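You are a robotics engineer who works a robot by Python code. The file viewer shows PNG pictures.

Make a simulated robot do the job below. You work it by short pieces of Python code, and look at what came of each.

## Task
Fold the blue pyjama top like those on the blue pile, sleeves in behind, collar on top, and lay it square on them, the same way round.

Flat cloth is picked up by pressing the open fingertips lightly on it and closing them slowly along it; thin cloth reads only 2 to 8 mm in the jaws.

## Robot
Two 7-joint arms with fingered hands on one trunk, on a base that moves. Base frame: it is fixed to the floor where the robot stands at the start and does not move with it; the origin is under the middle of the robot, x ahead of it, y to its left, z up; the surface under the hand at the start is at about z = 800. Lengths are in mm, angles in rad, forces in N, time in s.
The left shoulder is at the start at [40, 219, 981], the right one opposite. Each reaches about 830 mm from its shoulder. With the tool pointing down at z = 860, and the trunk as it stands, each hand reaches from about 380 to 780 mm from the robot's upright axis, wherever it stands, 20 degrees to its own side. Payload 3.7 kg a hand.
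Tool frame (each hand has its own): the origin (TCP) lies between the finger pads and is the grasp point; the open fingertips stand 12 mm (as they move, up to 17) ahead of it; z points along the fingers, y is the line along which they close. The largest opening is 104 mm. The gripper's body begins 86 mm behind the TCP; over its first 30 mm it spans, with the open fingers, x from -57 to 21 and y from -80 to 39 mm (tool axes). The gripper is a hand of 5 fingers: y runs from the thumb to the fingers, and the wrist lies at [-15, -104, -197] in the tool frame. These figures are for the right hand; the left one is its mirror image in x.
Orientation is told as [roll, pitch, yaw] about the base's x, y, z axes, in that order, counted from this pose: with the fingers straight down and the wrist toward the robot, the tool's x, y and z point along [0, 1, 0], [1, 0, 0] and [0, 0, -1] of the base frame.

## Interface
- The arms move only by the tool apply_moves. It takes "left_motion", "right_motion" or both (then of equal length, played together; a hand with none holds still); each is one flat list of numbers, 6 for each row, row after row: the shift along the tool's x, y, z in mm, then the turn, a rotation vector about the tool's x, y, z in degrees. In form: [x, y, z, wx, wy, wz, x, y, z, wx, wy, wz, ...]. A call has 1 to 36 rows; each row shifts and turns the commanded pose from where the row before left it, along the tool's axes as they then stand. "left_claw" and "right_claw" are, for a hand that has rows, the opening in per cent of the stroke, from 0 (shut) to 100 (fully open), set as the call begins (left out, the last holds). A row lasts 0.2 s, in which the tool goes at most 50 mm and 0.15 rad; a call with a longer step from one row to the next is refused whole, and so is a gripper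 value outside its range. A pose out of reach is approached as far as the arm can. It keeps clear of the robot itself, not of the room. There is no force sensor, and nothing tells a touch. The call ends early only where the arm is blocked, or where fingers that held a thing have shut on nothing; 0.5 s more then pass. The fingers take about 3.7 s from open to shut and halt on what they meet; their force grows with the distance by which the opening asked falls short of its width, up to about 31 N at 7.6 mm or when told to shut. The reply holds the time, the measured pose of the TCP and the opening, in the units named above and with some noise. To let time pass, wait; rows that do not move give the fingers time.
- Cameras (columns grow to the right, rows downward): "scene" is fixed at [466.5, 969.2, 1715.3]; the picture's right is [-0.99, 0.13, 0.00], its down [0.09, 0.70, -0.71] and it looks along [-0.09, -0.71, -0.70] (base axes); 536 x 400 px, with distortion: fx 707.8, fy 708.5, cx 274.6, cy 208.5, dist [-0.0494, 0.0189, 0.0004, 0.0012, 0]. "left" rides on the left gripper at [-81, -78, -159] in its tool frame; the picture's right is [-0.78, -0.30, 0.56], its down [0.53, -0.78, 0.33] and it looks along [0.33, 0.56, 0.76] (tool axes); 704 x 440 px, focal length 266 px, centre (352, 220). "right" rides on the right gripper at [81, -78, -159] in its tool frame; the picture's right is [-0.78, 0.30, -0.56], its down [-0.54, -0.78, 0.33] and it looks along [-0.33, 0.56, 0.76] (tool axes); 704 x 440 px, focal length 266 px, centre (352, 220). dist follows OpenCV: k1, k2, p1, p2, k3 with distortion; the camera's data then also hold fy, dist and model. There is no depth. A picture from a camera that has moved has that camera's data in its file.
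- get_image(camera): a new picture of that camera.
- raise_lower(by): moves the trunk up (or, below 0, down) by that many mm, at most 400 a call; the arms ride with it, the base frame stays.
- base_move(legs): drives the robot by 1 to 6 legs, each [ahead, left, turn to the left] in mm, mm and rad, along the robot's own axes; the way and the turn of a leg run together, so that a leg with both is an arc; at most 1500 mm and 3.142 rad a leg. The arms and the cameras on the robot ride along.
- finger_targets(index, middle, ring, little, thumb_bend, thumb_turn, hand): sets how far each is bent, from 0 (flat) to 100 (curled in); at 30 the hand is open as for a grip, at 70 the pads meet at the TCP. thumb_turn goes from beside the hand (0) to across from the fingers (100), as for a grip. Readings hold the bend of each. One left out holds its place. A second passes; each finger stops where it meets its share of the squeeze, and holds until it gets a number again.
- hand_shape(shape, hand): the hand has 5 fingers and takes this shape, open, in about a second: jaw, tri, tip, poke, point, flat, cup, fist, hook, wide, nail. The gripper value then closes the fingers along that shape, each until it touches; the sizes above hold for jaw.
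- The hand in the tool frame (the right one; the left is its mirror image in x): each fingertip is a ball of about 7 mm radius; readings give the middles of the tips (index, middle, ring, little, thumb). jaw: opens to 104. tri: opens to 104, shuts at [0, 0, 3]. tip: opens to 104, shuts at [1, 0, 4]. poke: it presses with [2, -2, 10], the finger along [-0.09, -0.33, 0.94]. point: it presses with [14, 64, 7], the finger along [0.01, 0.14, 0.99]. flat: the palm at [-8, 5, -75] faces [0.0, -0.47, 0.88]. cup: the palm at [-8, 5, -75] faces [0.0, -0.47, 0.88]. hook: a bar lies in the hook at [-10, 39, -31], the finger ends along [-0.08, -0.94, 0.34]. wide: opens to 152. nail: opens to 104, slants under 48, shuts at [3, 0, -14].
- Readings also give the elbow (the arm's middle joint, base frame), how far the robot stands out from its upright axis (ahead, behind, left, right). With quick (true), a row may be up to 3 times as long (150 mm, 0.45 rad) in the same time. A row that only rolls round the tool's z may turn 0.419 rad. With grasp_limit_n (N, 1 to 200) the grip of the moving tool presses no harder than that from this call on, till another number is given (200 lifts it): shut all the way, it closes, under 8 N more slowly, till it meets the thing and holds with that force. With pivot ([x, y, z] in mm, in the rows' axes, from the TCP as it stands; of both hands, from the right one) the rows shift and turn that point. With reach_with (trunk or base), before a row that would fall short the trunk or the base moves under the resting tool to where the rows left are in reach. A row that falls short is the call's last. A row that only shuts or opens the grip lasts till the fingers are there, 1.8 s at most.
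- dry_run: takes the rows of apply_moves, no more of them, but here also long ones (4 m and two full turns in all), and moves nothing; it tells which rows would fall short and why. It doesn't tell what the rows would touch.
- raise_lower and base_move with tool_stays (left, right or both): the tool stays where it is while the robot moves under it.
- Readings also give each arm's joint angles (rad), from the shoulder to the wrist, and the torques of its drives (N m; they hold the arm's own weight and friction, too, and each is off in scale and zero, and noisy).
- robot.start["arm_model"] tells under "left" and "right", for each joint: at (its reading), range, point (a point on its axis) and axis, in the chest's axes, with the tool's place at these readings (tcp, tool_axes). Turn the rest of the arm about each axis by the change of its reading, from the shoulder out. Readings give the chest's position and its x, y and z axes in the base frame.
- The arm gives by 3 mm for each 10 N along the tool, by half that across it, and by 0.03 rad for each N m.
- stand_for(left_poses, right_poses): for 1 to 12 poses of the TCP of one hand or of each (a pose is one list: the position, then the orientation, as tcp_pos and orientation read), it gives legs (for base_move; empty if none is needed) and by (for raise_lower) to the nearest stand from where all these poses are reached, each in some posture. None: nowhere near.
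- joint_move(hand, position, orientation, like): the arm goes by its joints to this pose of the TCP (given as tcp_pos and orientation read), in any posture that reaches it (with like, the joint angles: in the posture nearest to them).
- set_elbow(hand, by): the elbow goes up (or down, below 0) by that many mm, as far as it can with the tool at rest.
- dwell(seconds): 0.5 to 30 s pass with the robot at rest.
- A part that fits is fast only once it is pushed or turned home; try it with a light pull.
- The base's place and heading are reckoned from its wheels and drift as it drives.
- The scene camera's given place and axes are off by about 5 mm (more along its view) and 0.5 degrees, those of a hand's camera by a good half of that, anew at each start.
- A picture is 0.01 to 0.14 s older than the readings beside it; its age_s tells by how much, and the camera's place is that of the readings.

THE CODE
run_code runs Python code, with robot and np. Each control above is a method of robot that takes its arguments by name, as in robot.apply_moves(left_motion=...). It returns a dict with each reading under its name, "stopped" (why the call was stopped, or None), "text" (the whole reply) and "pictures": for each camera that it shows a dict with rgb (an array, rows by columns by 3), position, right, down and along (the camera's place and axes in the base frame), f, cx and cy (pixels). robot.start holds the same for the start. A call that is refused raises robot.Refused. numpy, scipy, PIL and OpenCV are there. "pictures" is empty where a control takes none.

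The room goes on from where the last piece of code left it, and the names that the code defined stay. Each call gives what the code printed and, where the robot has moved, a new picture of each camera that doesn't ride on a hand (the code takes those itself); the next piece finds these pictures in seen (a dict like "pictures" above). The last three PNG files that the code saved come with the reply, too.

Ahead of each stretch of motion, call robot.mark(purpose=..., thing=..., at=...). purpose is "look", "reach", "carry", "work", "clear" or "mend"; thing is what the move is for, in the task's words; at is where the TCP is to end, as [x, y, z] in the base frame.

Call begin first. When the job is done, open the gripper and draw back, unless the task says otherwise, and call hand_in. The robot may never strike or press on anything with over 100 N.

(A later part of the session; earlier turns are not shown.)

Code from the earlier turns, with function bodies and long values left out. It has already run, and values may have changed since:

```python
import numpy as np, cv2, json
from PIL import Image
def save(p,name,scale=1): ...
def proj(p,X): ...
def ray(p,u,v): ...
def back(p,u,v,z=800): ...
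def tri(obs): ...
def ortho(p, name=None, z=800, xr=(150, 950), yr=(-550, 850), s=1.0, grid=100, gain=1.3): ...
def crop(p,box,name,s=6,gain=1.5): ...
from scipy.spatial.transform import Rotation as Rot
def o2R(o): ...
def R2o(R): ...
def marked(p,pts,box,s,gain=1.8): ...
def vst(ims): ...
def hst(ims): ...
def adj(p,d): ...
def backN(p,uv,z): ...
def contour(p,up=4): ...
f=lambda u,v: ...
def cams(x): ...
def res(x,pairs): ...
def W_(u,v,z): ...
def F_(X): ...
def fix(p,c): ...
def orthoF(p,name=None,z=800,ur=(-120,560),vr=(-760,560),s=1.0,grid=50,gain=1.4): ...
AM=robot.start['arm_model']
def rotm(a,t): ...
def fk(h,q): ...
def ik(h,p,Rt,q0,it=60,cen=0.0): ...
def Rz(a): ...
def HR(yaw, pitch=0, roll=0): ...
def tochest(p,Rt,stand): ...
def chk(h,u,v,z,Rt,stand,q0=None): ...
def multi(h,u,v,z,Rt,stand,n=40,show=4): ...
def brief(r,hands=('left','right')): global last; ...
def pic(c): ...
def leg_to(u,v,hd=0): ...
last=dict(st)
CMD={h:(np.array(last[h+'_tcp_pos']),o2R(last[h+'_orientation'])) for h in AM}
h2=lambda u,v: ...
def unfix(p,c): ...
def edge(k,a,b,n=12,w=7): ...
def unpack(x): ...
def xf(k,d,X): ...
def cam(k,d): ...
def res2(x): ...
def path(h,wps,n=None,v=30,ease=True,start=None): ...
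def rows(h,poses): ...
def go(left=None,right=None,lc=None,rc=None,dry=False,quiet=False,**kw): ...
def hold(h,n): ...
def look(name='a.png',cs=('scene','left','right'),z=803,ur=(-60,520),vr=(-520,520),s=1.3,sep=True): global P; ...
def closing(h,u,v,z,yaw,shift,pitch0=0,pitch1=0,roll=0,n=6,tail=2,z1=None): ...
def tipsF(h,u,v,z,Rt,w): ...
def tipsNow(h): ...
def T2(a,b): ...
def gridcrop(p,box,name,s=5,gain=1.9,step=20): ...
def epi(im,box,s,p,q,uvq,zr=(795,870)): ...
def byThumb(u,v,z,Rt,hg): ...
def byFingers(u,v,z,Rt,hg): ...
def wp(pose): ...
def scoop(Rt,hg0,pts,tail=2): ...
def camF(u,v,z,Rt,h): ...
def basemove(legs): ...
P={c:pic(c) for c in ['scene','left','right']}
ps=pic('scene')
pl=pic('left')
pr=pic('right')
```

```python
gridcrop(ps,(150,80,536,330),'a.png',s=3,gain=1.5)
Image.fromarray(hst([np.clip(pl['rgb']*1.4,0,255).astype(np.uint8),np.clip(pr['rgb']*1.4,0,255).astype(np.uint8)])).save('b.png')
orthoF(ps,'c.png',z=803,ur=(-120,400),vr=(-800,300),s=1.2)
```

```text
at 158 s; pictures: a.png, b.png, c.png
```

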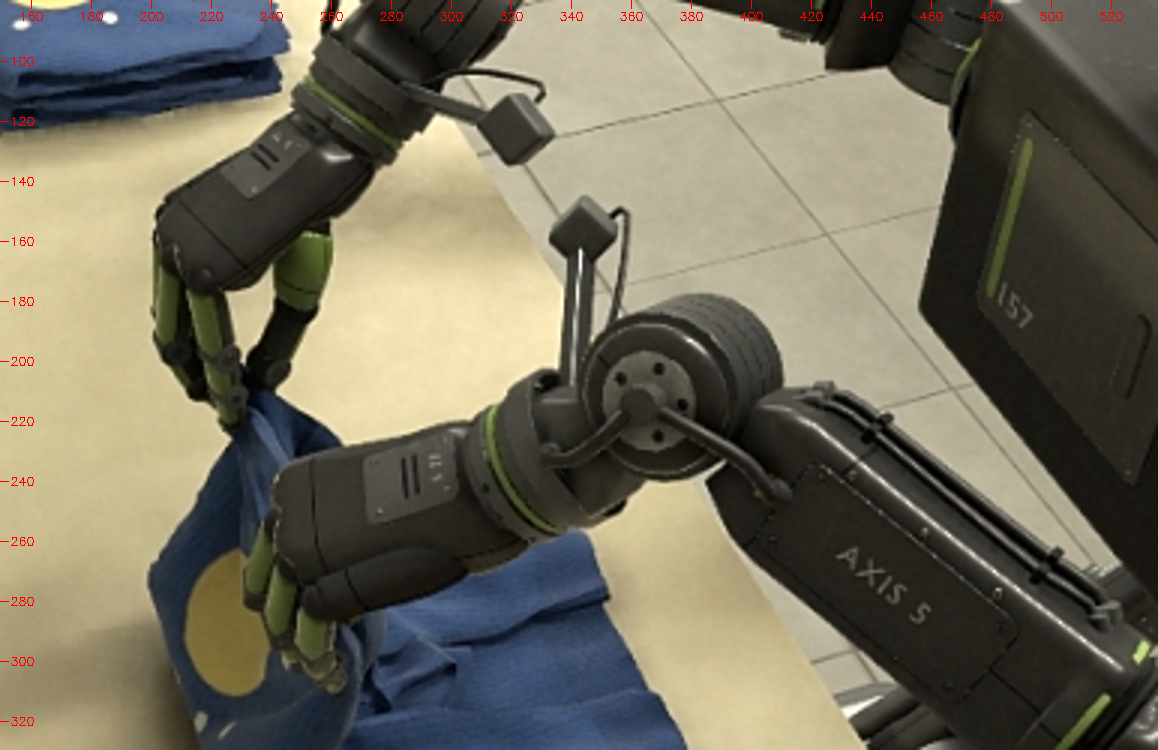

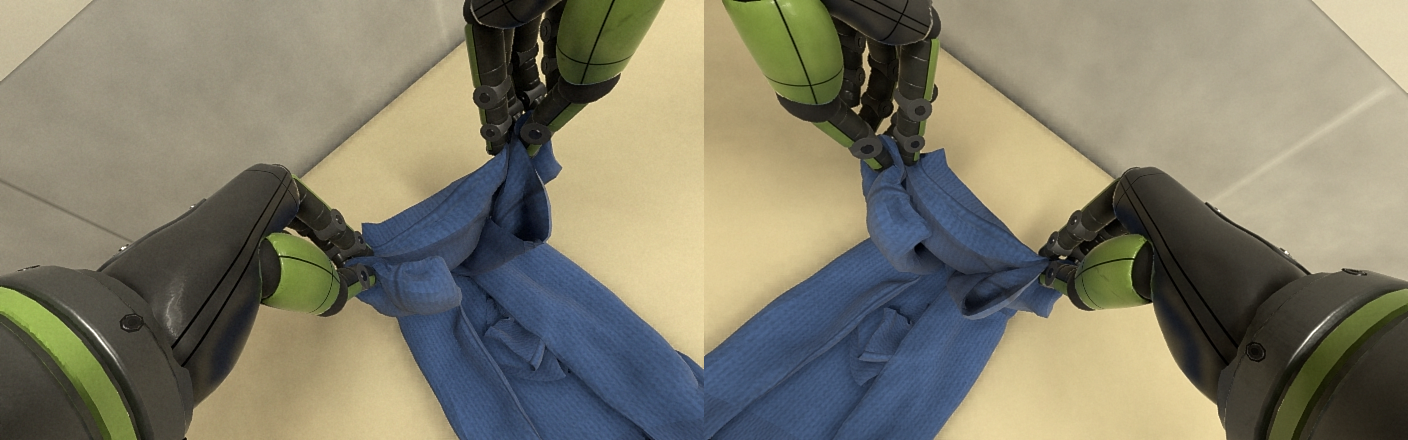

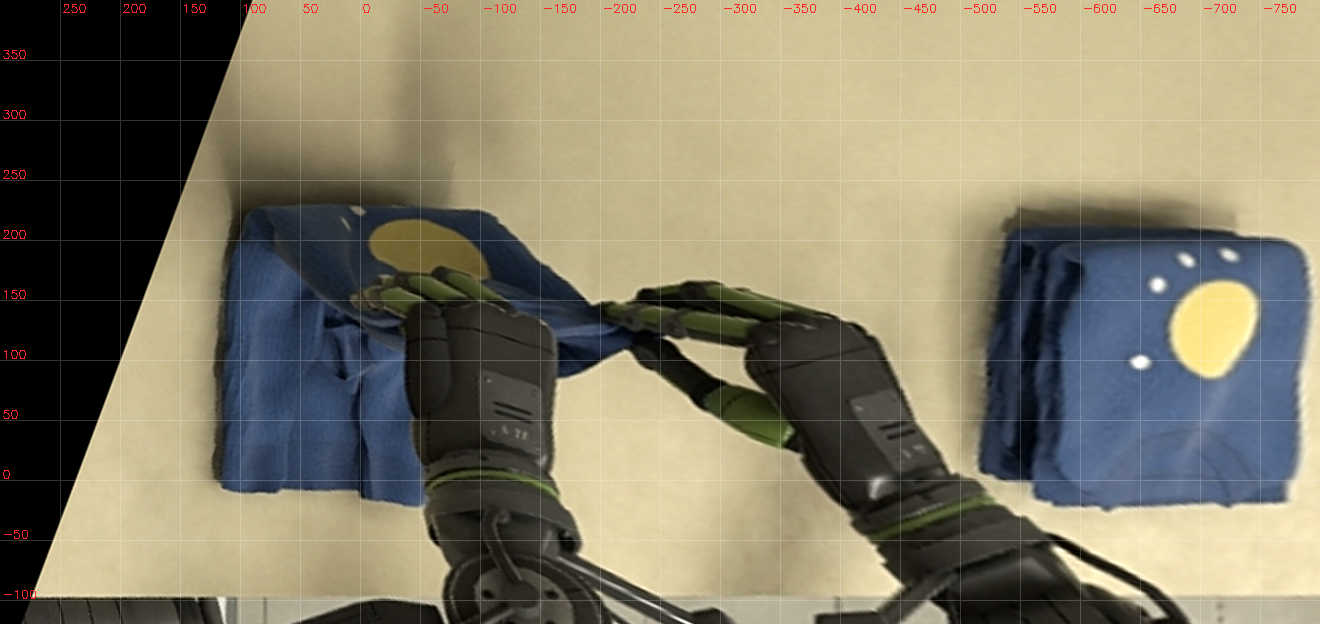

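```python
R=path('right',[(100,-46,940,HR(11,-14,8)),(57,-42,888,HR(12,-17,8))],n=9)
L=path('left',[(112,96,935,HR(-17,-14,-8)),(74,100,885,HR(-18,-17,-8))],n=9)
go(left=L,right=R,dry=True)
robot.mark(purpose='work',thing='blue pyjama top: fold the collar half over onto the hem',at=[float(x) for x in W_(41,-40,850)])
go(left=L,right=R)
ps=pic('scene'); pl=pic('left'); pr=pic('right')
gridcrop(ps,(180,150,480,400),'a.png',s=4,gain=1.6)
Image.fromarray(hst([np.clip(pl['rgb']*1.4,0,255).astype(np.uint8),np.clip(pr['rgb']*1.4,0,255).astype(np.uint8)])).save('b.png')
```

```text
9 {'left': (np.float64(21.2), np.float64(0.021)), 'right': (np.float64(23.4), np.float64(0.021))} every row is in reach
left fingertips at the last pose, as now bent (base frame): [[300.0, 332.0, 884.0], [300.0, 349.0, 881.0], [295.0, 368.0, 882.0], [294.0, 385.0, 891.0], [285.0, 338.0, 880.0]]
right fingertips at the last pose, as now bent (base frame): [[309.0, 207.0, 888.0], [315.0, 188.0, 884.0], [315.0, 173.0, 886.0], [322.0, 156.0, 896.0], [299.0, 197.0, 884.0]]
t 160.7 stopped None
  left uvz [ 75.  100.1 885. ] rpy [ -8.6 -16.7 -15.6] w 0.0 q [ 1.75  0.94 -1.54  2.29  0.95 -1.12  1.29] elbow [-145.  466. 1018.]
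  right uvz [ 57.2 -42.5 890.1] rpy [  8.2 -16.4   9.4] w 0.0 q [ 1.61  0.67 -1.34  2.31  0.85 -1.49  1.48] elbow [ -86. -400.  995.]
   off cmd [1.  0.1 0. ] tau [11.77, -1.05, 4.44, -0.77, -0.67, 0.25, -0.04] 
   tips [[-7.0, 7.8, 5.6], [9.5, 4.9, 4.5], [27.1, -0.6, -0.1], [42.5, 1.3, -12.4], [-2.0, -9.4, 2.7]] [66.0, 70.0, 72.0, 72.0, 70.0, 100.0]
   off cmd [ 0.2 -0.5  2.1] tau [11.87, 1.08, 5.9, -0.42, -0.69, -0.02, -0.15] 
   tips [[7.4, 9.6, 6.1], [-13.6, 3.9, 5.7], [-27.4, -1.1, 0.0], [-43.4, 2.5, -11.8], [0.7, -6.5, 4.2]] [65.0, 70.0, 72.0, 72.0, 70.0, 100.0]
at 162 s; pictures: scene, a.png, b.png
```

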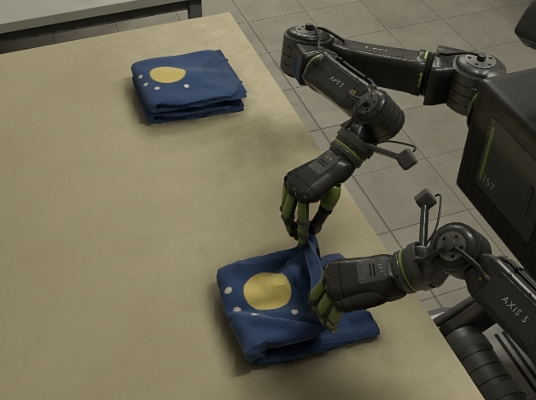

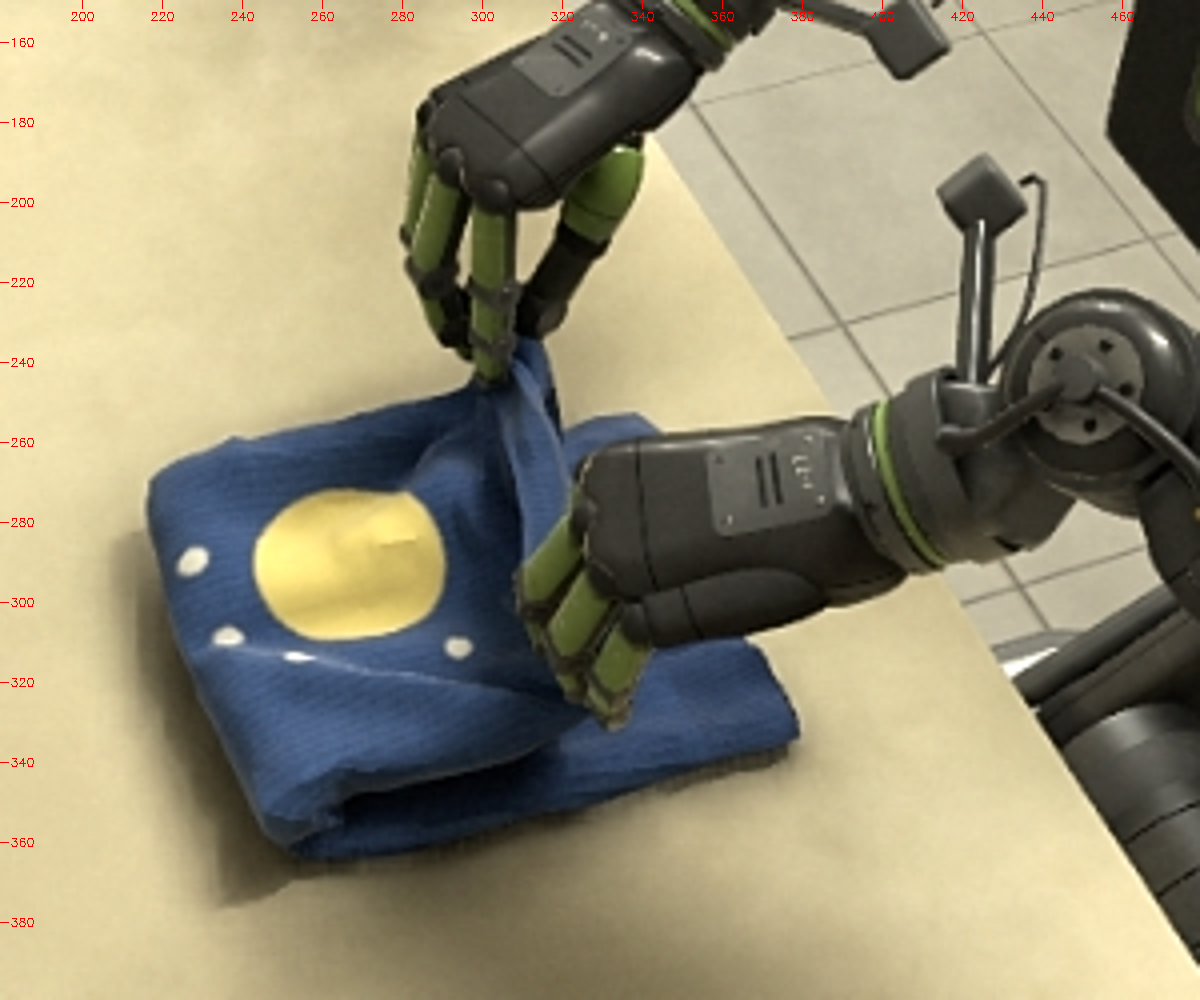

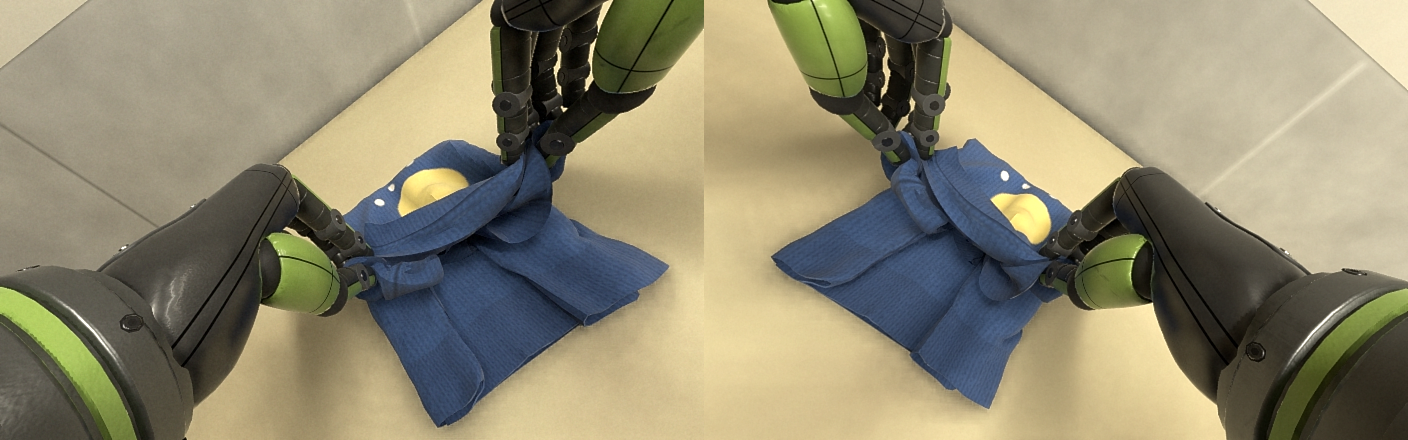

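```python
gridcrop(pl,(320,100,690,440),'a.png',s=3,gain=1.8)
gridcrop(pr,(50,100,400,430),'b.png',s=3,gain=1.8)
print('hem left',F_(back(pl,668,266,806)).round(),F_(back(pr,990-704,408,806)).round(),F_(back(ps,379,334,806)).round())
print('hem right',F_(back(pl,441,426,806)).round(),F_(back(pr,772-704,258,806)).round(),F_(back(ps,339,253,806)).round())
print('fold',F_(back(ps,217,272,825)).round(),F_(back(ps,246,357,822)).round())
orthoF(ps,'c.png',z=825,ur=(-120,300),vr=(-150,200),s=2.5)
```

```text
hem left [-17. -54. 806.] [-14. -62. 806.] [ -4. 118. 806.]
hem right [ -8. 121. 806.] [ -7. 121. 806.] [-15. -60. 806.]
fold [199. -75. 825.] [207.  97. 822.]
at 162 s; pictures: a.png, b.png, c.png
```

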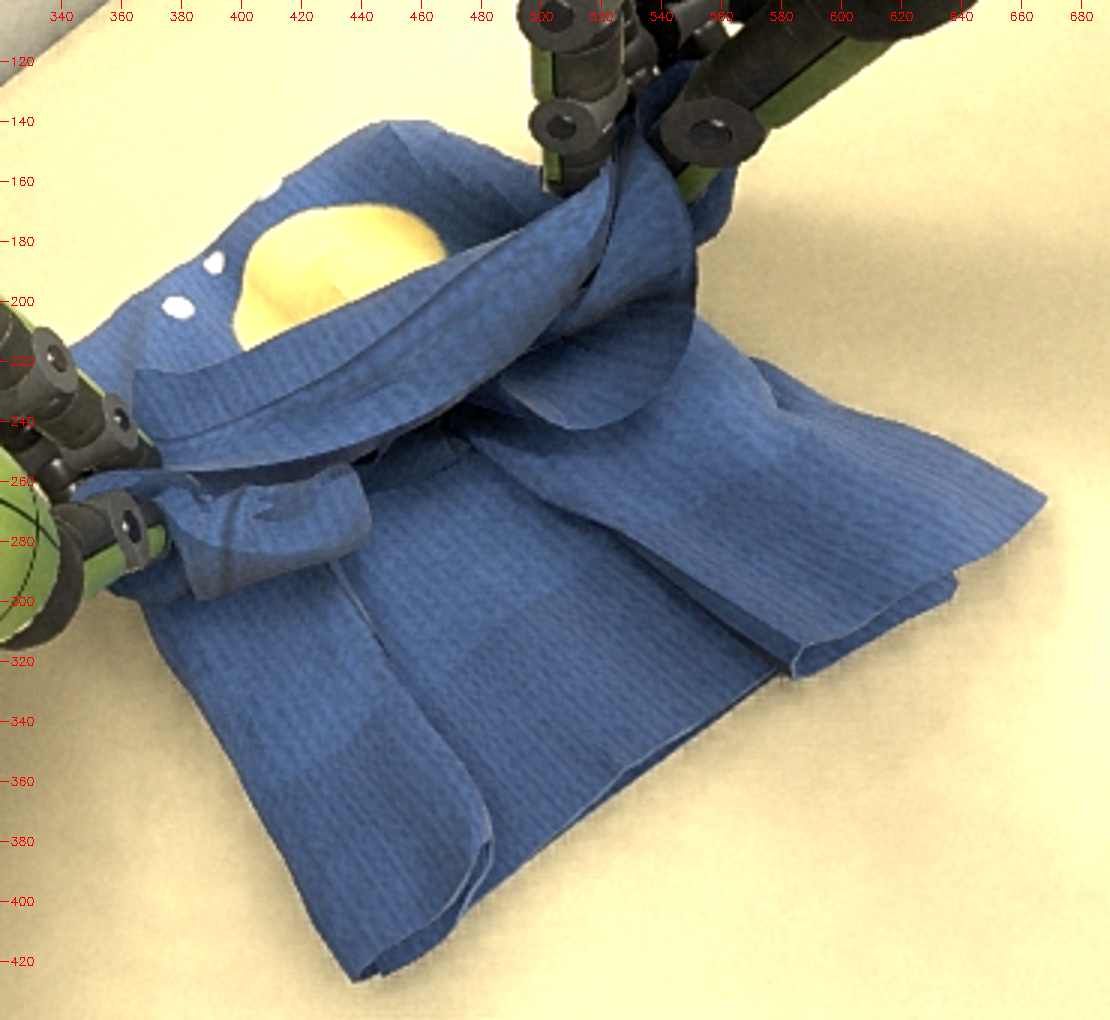

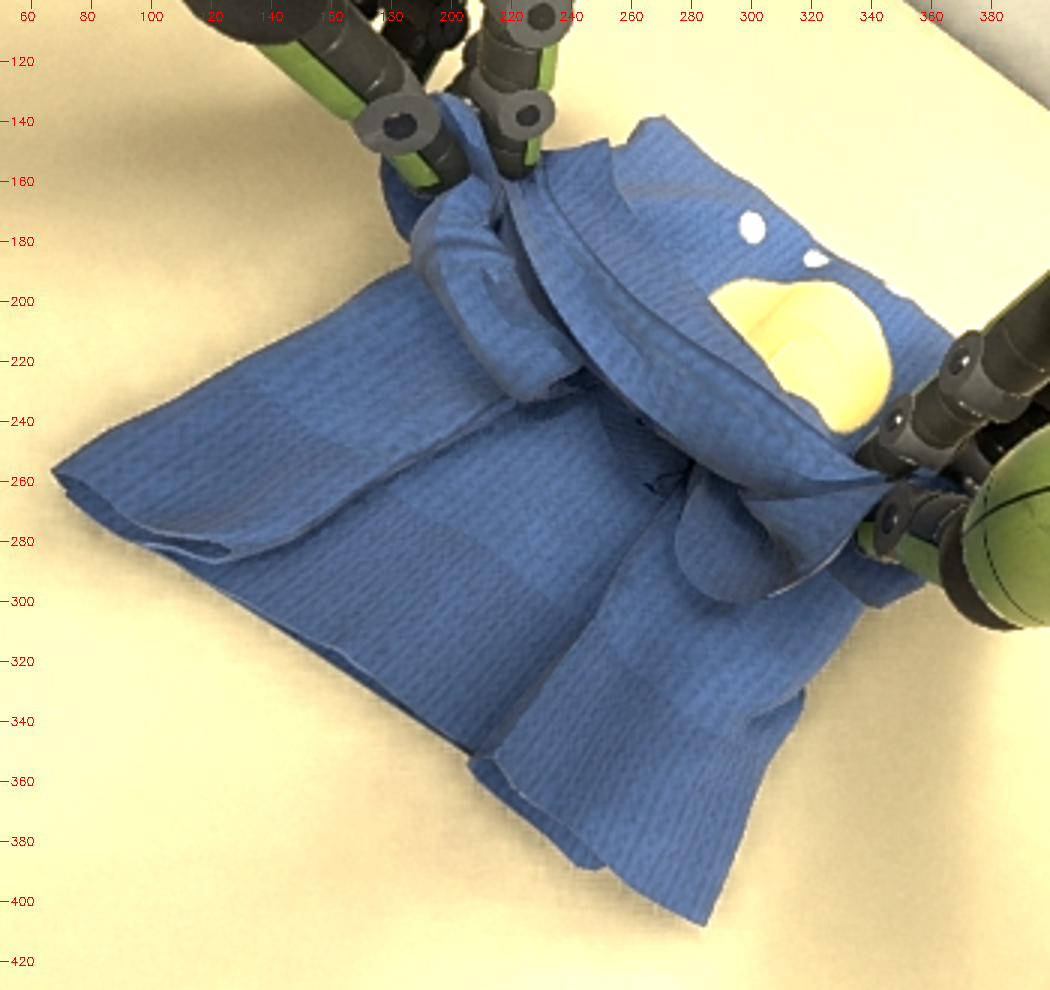

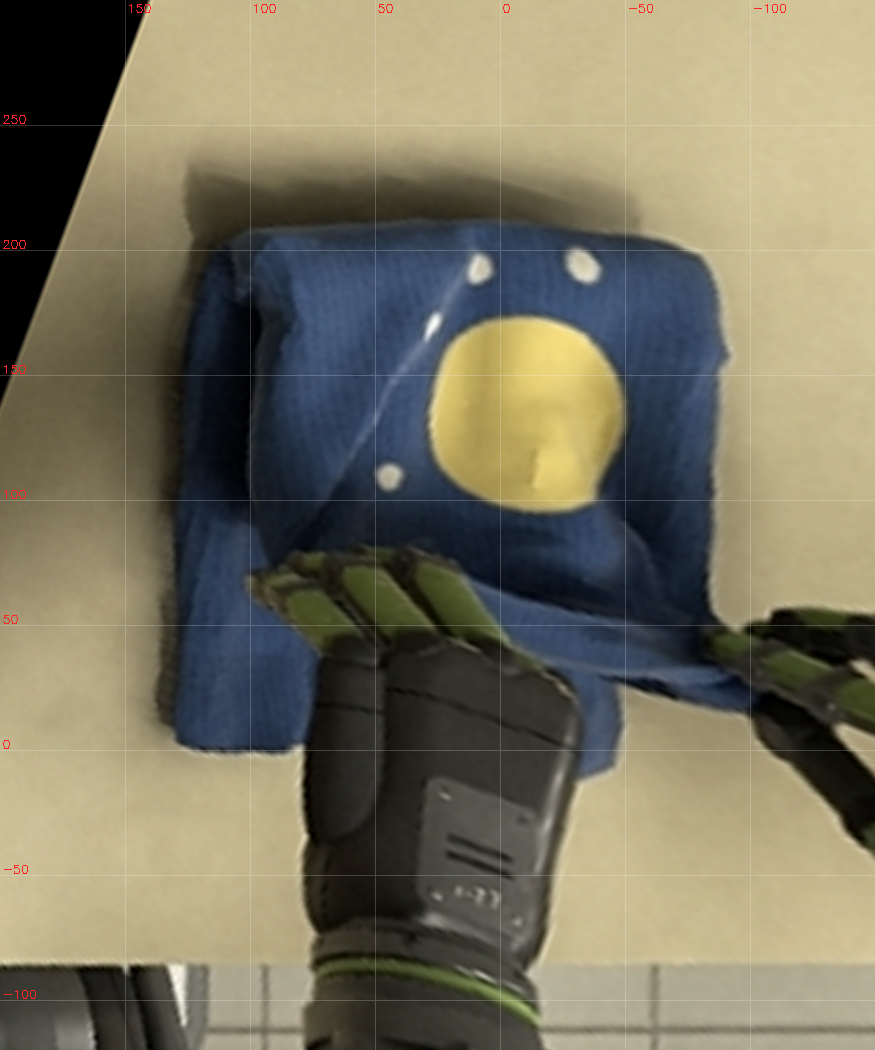

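```python
R=path('right',[(49,-41,860,HR(12,-18,8)),(38,-40,843,HR(12,-18,8))],n=5)
L=path('left',[(66,100,857,HR(-18,-18,-8)),(56,101,839,HR(-18,-18,-8))],n=5)
go(left=L,right=R,dry=True)
go(left=L,right=R)
ps=pic('scene'); pl=pic('left'); pr=pic('right')
gridcrop(ps,(200,200,420,400),'a.png',s=5,gain=1.6)
gridcrop(pl,(300,80,704,440),'b.png',s=3,gain=1.8)
gridcrop(pr,(0,80,410,440),'c.png',s=3,gain=1.8)
print(tipsNow('left'),tipsNow('right'))
```

```text
5 {'left': (np.float64(14.4), np.float64(0.007)), 'right': (np.float64(14.2), np.float64(0.007))} every row is in reach
left fingertips at the last pose, as now bent (base frame): [[282.0, 329.0, 838.0], [282.0, 346.0, 835.0], [278.0, 365.0, 835.0], [276.0, 382.0, 845.0], [267.0, 336.0, 834.0]]
right fingertips at the last pose, as now bent (base frame): [[291.0, 206.0, 843.0], [296.0, 186.0, 839.0], [296.0, 171.0, 841.0], [302.0, 154.0, 851.0], [280.0, 195.0, 839.0]]
t 166.4 stopped None
  left uvz [ 56.6 101.3 839.4] rpy [ -8.5 -17.8 -15.7] w 0.0 q [ 1.62  0.97 -1.58  2.39  0.73 -1.11  1.39] elbow [-150.  472.  990.]
  right uvz [ 37.3 -39.7 845. ] rpy [  8.4 -17.6   9.3] w 0.0 q [ 1.5   0.68 -1.42  2.41  0.66 -1.52  1.57] elbow [ -87. -399.  965.]
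   off cmd [0.6 0.3 0.4] tau [10.83, -0.72, 4.22, -0.01, -0.63, 0.18, -0.07] 
   tips [[-7.0, 7.8, 5.6], [9.5, 4.9, 4.5], [27.1, -0.6, -0.1], [42.5, 1.3, -12.4], [-2.0, -9.4, 2.7]] [66.0, 70.0, 72.0, 72.0, 70.0, 100.0]
   off cmd [-0.7  0.3  2. ] tau [11.68, 0.38, 5.41, 0.4, -0.64, -0.22, -0.13] 
   tips [[7.4, 9.6, 6.1], [-13.6, 3.9, 5.7], [-27.4, -1.1, 0.0], [-43.4, 2.5, -11.8], [1.1, -6.3, 2.9]] [65.0, 70.0, 72.0, 72.0, 70.0, 100.0]
[[ 63.   91.4 830.5]
 [ 65.1 107.9 828.3]
 [ 64.4 126.9 828.5]
 [ 67.9 143.7 838.5]
 [ 48.  101.2 827.3]] [[ 46.5 -29.8 836.2]
 [ 45.3 -51.1 831.9]
 [ 41.9 -66.4 833.8]
 [ 45.3 -83.6 843.8]
 [ 31.9 -39.  833.5]]
at 167 s; pictures: scene, a.png, b.png, c.png
```

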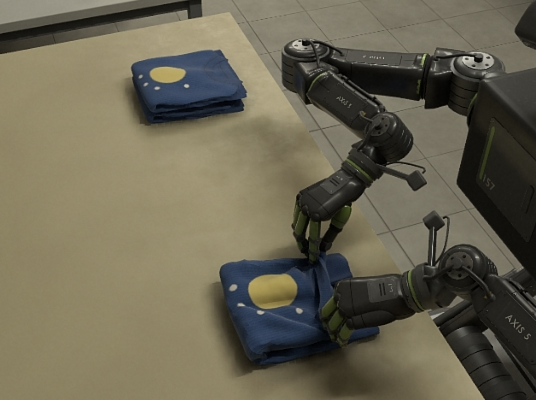

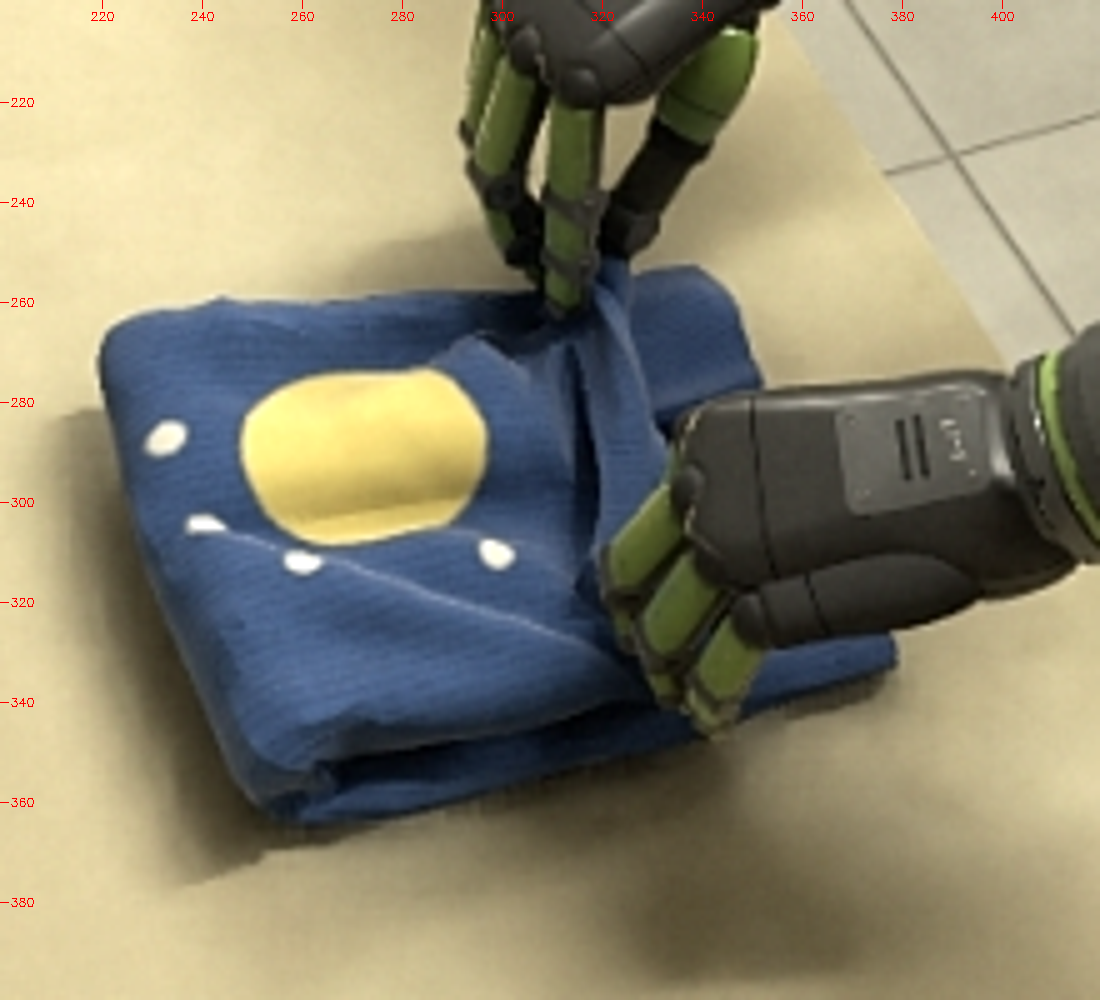

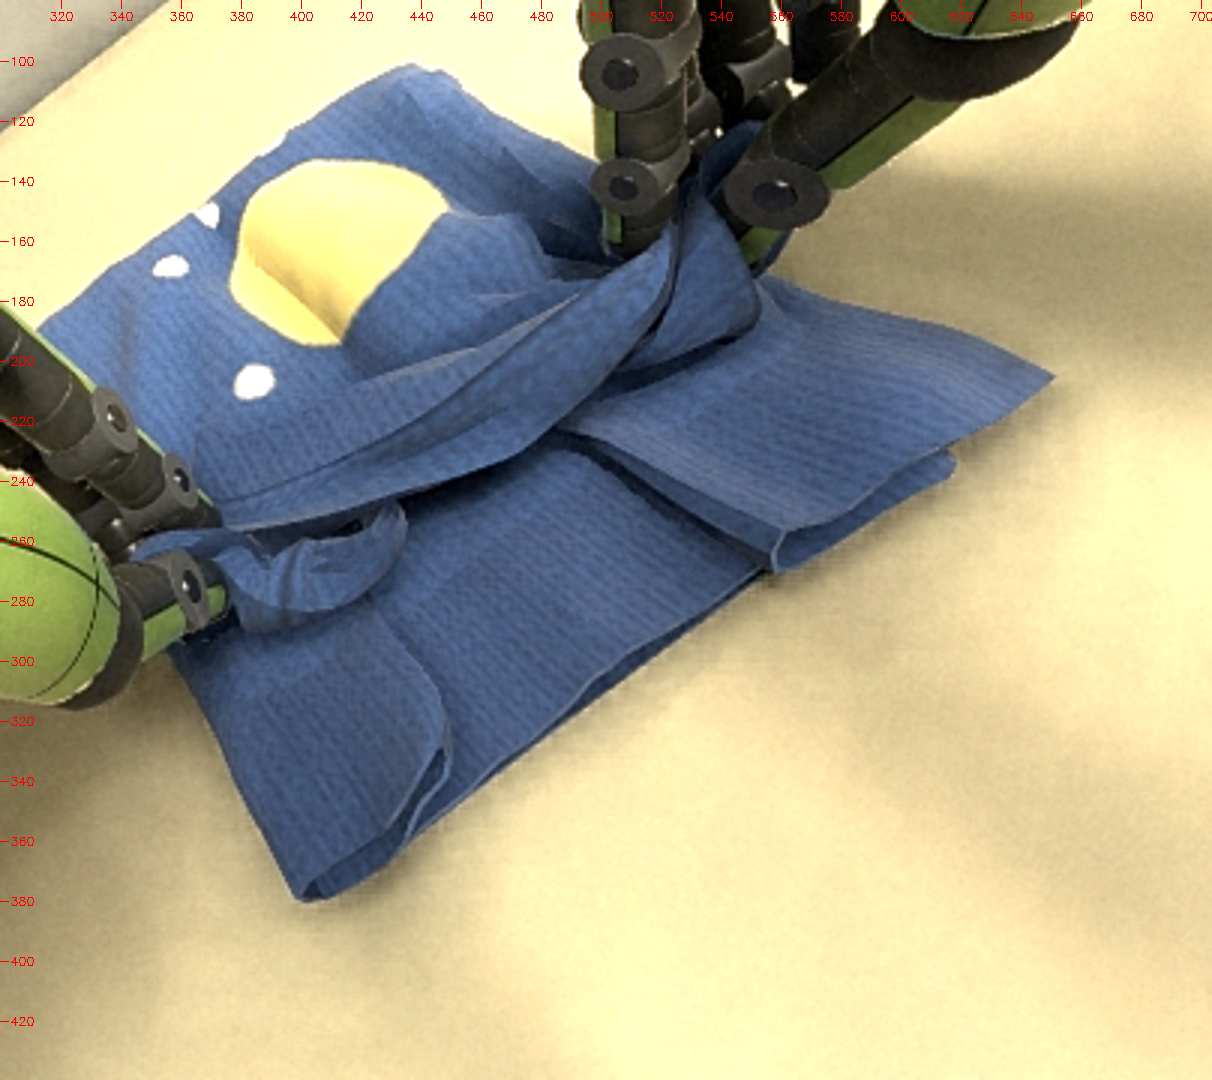

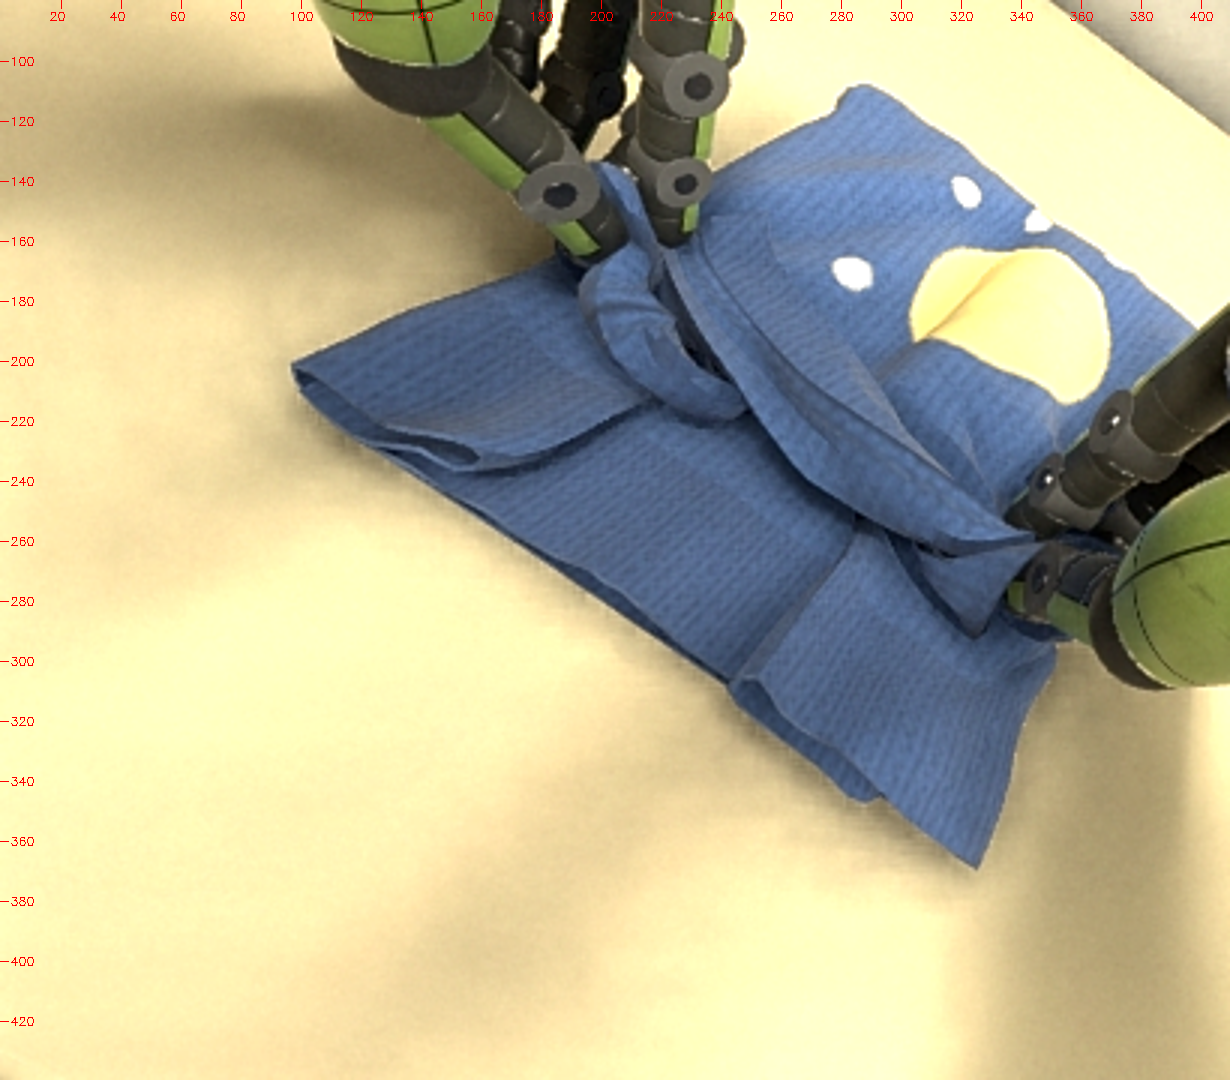

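```python
robot.mark(purpose='work',thing='blue pyjama top: let go of the shoulders and get the fingers behind the collar',at=[float(x) for x in W_(38,-40,846)])
R=path('right',[(38,-40,845,HR(10,-14,8))],n=12)
L=path('left',[(54,101,842,HR(-16,-14,-8))],n=12)
go(left=L,right=R,lc=75,rc=75)
ps=pic('scene'); pl=pic('left'); pr=pic('right')
gridcrop(ps,(200,200,420,400),'a.png',s=5,gain=1.6)
gridcrop(pl,(280,80,704,440),'b.png',s=3,gain=1.8)
gridcrop(pr,(0,80,430,440),'c.png',s=3,gain=1.8)
print(tipsNow('left'),tipsNow('right'))
```

```text
t 170.1 stopped None
  left uvz [ 54.9 100.8 841.9] rpy [ -8.5 -14.  -14.4] w 78.1 q [ 1.65  0.94 -1.57  2.36  0.83 -1.16  1.38] elbow [-142.  467.  999.]
  right uvz [ 37.8 -40.3 846.3] rpy [  8.4 -13.9   7.9] w 76.4 q [ 1.53  0.66 -1.41  2.37  0.75 -1.53  1.57] elbow [ -82. -395.  974.]
   off cmd [ 0.9 -0.2 -0.1] tau [11.33, -0.79, 4.36, 0.08, -0.63, 0.45, -0.05] 
   tips [[-6.3, 47.2, 4.0], [10.9, 46.4, 4.5], [27.8, 46.5, 1.6], [42.8, 47.6, -14.0], [-0.1, -46.4, 2.9]] [40.0, 40.0, 40.0, 41.0, 40.0, 99.0]
   off cmd [-0.2 -0.3  1.3] tau [12.52, 0.24, 5.96, 0.21, -0.68, -0.11, -0.14] 
   tips [[5.8, 45.8, 3.9], [-11.3, 45.8, 4.6], [-27.7, 47.1, -0.2], [-41.7, 44.3, -12.4], [-0.1, -47.4, 3.8]] [40.0, 40.0, 40.0, 43.0, 41.0, 99.0]
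[[ 98.3  82.6 843.4]
 [102.5  99.  840.2]
 [106.8 115.6 840.6]
 [109.  132.8 853.7]
 [ 11.9 111.3 820.9]] [[ 81.7 -27.8 847.4]
 [ 84.7 -44.4 844.3]
 [ 87.8 -61.1 846.8]
 [ 84.8 -77.2 855.9]
 [ -7.  -46.  824.3]]
at 170 s; pictures: scene, a.png, b.png, c.png
```

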